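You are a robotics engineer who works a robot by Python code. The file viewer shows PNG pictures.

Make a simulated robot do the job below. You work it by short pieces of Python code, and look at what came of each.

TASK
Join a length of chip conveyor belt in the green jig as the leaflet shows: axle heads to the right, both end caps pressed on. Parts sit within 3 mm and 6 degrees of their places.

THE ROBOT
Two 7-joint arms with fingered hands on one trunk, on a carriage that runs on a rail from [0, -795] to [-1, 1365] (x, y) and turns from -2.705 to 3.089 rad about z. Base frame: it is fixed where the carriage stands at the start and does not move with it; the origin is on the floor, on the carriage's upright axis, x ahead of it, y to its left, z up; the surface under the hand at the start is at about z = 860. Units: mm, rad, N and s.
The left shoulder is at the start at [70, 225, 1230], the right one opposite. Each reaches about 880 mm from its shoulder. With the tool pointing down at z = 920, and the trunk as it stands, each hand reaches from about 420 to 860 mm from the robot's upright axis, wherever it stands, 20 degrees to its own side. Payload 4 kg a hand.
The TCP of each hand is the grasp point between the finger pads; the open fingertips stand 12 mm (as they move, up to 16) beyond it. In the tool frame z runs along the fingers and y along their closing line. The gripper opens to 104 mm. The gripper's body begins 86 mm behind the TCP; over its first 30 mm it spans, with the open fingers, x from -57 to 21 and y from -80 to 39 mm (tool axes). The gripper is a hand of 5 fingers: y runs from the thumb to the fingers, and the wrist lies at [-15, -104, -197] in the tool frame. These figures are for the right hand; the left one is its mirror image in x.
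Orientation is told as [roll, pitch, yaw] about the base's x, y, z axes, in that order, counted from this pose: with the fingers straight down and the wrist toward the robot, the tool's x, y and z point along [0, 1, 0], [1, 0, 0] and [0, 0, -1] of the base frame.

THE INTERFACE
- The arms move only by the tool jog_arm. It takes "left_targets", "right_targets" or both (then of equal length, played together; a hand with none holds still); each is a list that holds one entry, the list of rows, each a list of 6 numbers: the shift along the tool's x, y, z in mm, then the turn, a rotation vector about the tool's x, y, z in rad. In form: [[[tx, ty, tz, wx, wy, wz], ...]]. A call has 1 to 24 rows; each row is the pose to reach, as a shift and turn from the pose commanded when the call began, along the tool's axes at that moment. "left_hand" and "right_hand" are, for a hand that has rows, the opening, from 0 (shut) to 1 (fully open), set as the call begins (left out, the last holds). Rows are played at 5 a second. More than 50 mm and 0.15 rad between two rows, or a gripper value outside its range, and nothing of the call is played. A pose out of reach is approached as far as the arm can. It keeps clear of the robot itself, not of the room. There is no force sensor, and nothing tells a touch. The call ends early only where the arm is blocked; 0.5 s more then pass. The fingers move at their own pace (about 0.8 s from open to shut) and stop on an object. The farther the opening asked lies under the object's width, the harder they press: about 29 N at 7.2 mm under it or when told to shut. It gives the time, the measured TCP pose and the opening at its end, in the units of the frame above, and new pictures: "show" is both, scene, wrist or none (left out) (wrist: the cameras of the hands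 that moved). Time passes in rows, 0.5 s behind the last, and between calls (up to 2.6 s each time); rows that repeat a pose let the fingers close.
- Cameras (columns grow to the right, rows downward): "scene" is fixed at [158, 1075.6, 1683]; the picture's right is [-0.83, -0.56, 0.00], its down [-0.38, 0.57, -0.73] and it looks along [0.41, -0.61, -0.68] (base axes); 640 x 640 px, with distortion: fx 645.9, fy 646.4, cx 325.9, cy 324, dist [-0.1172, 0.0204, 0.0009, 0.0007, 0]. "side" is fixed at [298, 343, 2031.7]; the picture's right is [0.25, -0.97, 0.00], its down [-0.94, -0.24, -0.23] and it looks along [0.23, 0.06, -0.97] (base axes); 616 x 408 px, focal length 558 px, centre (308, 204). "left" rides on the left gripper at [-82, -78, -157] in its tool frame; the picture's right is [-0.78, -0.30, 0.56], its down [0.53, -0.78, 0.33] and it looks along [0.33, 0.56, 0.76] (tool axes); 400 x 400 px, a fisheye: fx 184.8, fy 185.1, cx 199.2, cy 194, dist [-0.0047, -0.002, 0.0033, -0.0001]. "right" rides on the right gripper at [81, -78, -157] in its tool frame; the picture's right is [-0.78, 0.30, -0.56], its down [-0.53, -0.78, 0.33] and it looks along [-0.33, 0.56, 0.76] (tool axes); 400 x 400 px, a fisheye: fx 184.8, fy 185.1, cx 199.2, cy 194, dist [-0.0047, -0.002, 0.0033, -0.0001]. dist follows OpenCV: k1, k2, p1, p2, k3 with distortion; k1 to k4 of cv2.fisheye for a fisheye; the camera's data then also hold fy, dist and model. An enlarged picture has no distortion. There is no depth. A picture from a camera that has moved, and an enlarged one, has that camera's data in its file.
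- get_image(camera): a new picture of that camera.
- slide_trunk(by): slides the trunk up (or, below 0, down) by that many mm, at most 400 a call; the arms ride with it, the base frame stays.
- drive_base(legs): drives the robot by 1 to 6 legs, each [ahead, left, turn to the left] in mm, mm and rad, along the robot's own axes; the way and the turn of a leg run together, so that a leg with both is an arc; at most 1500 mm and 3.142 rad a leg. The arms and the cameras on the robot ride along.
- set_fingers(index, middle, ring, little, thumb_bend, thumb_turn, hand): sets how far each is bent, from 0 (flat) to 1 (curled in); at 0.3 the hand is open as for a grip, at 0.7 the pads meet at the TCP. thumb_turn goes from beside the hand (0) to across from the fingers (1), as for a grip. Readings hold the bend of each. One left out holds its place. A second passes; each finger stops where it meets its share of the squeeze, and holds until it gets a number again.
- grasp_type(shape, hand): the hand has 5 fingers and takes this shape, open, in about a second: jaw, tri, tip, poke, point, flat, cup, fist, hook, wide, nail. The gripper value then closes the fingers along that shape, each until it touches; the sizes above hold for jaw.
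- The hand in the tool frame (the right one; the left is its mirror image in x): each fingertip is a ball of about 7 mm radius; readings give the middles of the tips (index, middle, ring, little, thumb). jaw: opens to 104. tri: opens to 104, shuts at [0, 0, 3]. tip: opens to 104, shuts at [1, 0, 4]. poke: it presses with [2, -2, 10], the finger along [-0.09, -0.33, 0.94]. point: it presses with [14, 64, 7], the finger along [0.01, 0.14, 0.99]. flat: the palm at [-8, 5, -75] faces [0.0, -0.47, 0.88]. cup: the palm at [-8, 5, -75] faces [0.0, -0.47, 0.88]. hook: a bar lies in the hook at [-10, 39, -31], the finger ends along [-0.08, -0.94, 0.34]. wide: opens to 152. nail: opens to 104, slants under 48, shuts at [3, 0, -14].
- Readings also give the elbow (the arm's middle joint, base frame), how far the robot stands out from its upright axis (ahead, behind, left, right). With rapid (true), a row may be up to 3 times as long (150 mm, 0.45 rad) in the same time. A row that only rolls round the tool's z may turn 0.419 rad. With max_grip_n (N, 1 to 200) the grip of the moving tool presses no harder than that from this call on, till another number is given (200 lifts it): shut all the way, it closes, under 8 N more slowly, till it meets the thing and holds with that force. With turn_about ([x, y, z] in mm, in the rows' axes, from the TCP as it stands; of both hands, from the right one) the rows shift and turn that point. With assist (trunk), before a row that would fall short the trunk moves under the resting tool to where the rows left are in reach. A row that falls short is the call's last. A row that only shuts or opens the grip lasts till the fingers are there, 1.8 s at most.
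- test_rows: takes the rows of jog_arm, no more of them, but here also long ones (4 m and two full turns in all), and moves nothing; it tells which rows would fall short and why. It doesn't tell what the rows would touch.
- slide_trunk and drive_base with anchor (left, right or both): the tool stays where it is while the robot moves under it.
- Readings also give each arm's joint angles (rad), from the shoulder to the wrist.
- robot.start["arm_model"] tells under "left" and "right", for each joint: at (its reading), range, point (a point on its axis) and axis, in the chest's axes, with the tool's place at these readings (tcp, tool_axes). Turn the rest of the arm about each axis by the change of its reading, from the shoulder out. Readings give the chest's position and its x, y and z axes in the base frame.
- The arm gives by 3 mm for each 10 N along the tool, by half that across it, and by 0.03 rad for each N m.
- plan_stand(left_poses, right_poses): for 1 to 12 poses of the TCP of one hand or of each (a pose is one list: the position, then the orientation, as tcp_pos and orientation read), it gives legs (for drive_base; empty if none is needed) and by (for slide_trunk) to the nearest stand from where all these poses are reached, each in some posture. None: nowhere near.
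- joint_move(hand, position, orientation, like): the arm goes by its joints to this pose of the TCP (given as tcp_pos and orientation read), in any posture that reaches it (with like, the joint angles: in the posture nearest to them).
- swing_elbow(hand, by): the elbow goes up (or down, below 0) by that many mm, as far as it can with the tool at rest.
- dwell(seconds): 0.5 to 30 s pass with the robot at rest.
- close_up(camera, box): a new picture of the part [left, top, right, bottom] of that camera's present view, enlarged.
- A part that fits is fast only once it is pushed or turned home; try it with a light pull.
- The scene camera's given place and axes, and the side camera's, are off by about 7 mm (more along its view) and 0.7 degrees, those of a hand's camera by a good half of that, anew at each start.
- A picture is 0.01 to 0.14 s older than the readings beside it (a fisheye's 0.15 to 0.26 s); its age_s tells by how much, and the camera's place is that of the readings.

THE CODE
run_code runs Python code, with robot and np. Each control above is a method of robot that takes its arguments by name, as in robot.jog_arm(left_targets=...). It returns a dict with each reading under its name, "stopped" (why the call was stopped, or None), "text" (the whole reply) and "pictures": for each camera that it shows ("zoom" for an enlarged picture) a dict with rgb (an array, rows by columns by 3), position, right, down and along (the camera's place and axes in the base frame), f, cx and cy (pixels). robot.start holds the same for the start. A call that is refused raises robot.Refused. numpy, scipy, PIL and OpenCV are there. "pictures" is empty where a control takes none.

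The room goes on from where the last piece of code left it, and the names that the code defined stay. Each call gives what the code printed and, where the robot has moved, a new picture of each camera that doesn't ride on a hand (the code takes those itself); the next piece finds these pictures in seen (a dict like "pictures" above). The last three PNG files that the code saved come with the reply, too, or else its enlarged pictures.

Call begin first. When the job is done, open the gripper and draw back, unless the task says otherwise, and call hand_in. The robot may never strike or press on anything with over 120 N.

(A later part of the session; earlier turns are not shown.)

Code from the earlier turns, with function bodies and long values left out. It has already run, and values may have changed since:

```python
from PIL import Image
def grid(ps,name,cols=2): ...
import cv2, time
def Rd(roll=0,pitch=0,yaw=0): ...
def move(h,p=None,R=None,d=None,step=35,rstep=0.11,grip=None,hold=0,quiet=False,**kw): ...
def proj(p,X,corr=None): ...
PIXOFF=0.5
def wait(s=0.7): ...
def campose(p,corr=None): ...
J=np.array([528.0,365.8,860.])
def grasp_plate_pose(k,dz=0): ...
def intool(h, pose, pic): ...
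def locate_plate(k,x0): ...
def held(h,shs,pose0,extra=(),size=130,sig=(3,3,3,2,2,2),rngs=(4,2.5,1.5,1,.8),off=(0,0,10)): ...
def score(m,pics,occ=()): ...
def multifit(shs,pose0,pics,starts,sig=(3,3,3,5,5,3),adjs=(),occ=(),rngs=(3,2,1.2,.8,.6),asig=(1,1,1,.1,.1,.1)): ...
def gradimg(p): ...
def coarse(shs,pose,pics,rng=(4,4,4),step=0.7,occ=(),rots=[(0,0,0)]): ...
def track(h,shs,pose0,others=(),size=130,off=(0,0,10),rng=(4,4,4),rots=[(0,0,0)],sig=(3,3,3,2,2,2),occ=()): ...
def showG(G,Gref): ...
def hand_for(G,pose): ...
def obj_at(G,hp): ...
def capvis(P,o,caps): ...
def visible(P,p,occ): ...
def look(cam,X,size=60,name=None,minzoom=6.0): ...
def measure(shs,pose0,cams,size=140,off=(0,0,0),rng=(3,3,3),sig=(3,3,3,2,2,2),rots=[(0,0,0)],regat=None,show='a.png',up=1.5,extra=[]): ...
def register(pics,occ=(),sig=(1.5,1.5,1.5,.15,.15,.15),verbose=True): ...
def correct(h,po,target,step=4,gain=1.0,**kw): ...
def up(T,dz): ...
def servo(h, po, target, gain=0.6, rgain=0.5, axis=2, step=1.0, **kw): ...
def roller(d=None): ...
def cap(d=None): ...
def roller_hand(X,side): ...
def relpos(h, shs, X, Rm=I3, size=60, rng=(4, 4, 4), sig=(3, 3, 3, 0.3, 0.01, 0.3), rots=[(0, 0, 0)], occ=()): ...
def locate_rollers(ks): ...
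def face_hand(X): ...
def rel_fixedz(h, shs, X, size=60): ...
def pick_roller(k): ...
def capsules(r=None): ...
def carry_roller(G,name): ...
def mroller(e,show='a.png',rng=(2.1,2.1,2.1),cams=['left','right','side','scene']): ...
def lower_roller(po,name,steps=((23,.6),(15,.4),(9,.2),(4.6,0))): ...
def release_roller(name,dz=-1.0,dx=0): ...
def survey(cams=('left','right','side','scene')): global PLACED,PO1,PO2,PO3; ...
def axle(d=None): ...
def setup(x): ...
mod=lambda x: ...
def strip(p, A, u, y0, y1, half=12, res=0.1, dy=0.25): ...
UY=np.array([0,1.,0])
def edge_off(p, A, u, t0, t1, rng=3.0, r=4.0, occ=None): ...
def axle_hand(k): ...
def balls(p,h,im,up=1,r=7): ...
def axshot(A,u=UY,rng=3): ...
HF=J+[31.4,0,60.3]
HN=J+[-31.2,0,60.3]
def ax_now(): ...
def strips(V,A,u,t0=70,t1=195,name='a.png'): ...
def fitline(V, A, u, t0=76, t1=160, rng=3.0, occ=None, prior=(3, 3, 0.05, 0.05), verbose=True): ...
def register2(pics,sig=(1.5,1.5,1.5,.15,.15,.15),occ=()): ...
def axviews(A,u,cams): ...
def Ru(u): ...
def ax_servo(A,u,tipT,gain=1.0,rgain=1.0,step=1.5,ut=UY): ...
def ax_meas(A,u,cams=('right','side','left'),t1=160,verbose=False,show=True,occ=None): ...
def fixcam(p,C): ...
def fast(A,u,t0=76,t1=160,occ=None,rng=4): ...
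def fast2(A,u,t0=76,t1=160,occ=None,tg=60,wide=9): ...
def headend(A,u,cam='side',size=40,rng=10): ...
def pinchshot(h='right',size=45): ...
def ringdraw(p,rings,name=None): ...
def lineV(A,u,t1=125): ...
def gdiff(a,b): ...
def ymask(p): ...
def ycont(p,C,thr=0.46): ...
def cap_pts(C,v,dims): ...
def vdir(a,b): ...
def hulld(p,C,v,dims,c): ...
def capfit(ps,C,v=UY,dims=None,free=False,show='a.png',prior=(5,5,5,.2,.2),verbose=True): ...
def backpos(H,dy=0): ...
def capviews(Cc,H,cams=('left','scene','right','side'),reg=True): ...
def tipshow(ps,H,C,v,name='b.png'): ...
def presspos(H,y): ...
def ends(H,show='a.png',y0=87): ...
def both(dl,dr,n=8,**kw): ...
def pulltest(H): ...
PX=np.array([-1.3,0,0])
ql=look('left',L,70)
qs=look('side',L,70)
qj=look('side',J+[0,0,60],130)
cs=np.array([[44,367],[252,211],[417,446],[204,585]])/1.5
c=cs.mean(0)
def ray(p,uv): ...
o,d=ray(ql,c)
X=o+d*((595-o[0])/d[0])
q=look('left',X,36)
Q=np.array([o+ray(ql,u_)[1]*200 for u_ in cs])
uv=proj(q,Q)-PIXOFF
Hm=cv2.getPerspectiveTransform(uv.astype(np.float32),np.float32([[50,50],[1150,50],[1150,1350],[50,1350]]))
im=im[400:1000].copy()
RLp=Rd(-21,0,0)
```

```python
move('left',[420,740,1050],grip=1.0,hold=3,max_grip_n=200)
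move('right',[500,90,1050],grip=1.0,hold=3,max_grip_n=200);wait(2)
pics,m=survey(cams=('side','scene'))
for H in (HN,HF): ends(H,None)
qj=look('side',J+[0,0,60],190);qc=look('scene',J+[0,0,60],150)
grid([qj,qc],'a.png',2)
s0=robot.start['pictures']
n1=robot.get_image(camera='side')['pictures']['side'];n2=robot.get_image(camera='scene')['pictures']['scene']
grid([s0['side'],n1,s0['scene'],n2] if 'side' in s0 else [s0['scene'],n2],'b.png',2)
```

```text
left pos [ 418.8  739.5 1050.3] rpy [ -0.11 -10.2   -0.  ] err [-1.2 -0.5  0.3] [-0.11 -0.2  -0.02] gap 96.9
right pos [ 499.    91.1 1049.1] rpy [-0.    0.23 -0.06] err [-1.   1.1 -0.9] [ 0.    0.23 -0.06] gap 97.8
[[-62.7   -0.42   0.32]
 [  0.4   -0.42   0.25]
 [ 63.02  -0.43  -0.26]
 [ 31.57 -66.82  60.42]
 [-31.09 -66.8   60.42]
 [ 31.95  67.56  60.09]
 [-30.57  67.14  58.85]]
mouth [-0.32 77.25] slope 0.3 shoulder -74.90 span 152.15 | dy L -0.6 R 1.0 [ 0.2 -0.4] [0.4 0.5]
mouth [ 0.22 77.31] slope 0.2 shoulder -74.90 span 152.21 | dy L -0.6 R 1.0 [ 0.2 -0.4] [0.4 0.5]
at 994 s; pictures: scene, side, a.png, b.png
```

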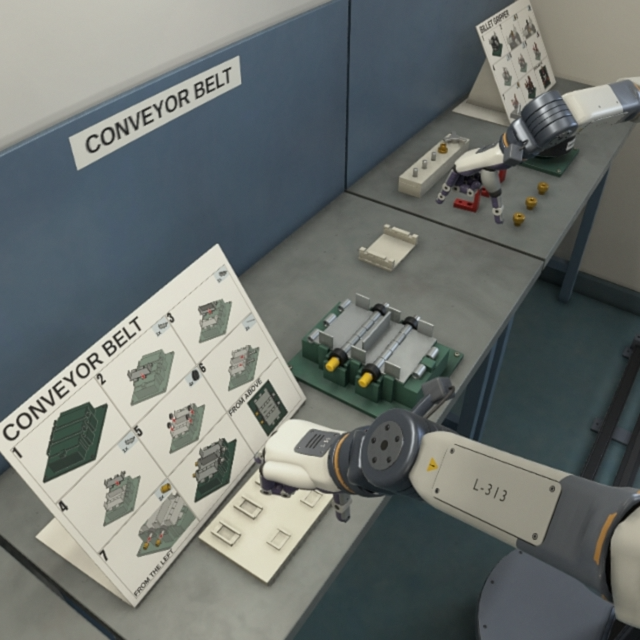

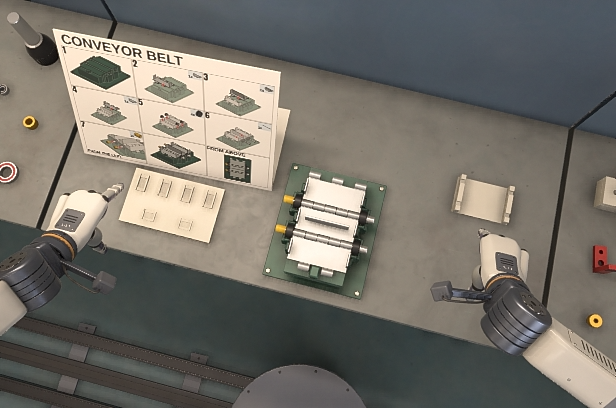

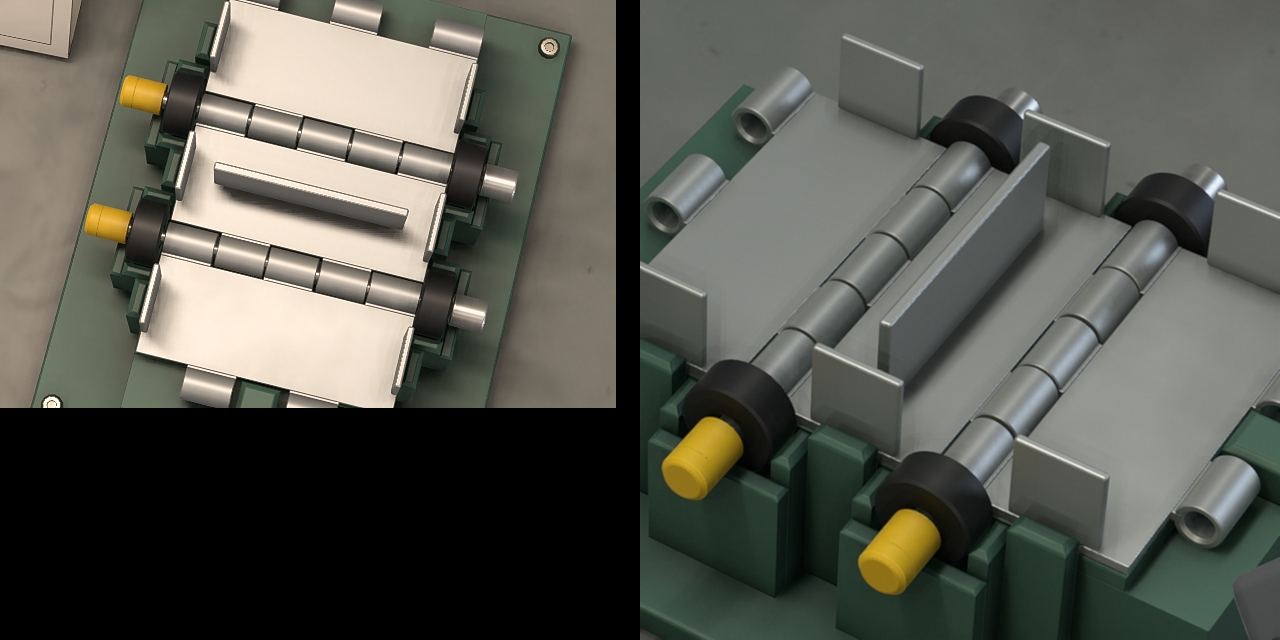

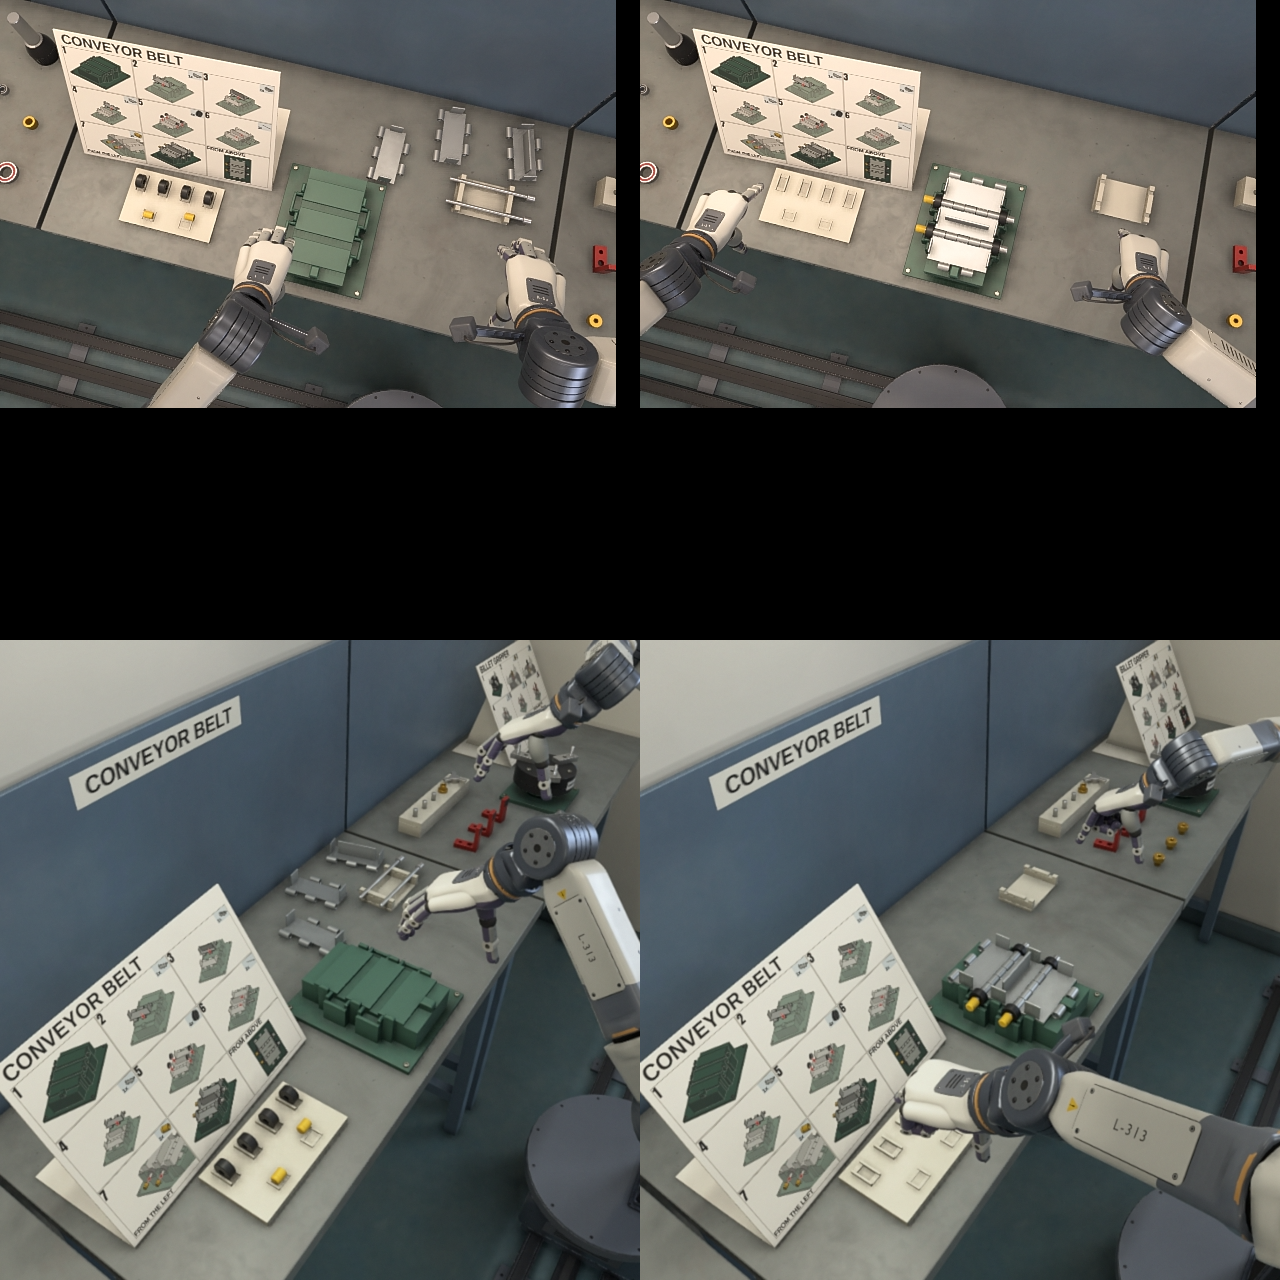

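Request:
hand_in()

```text
Handed in.
```

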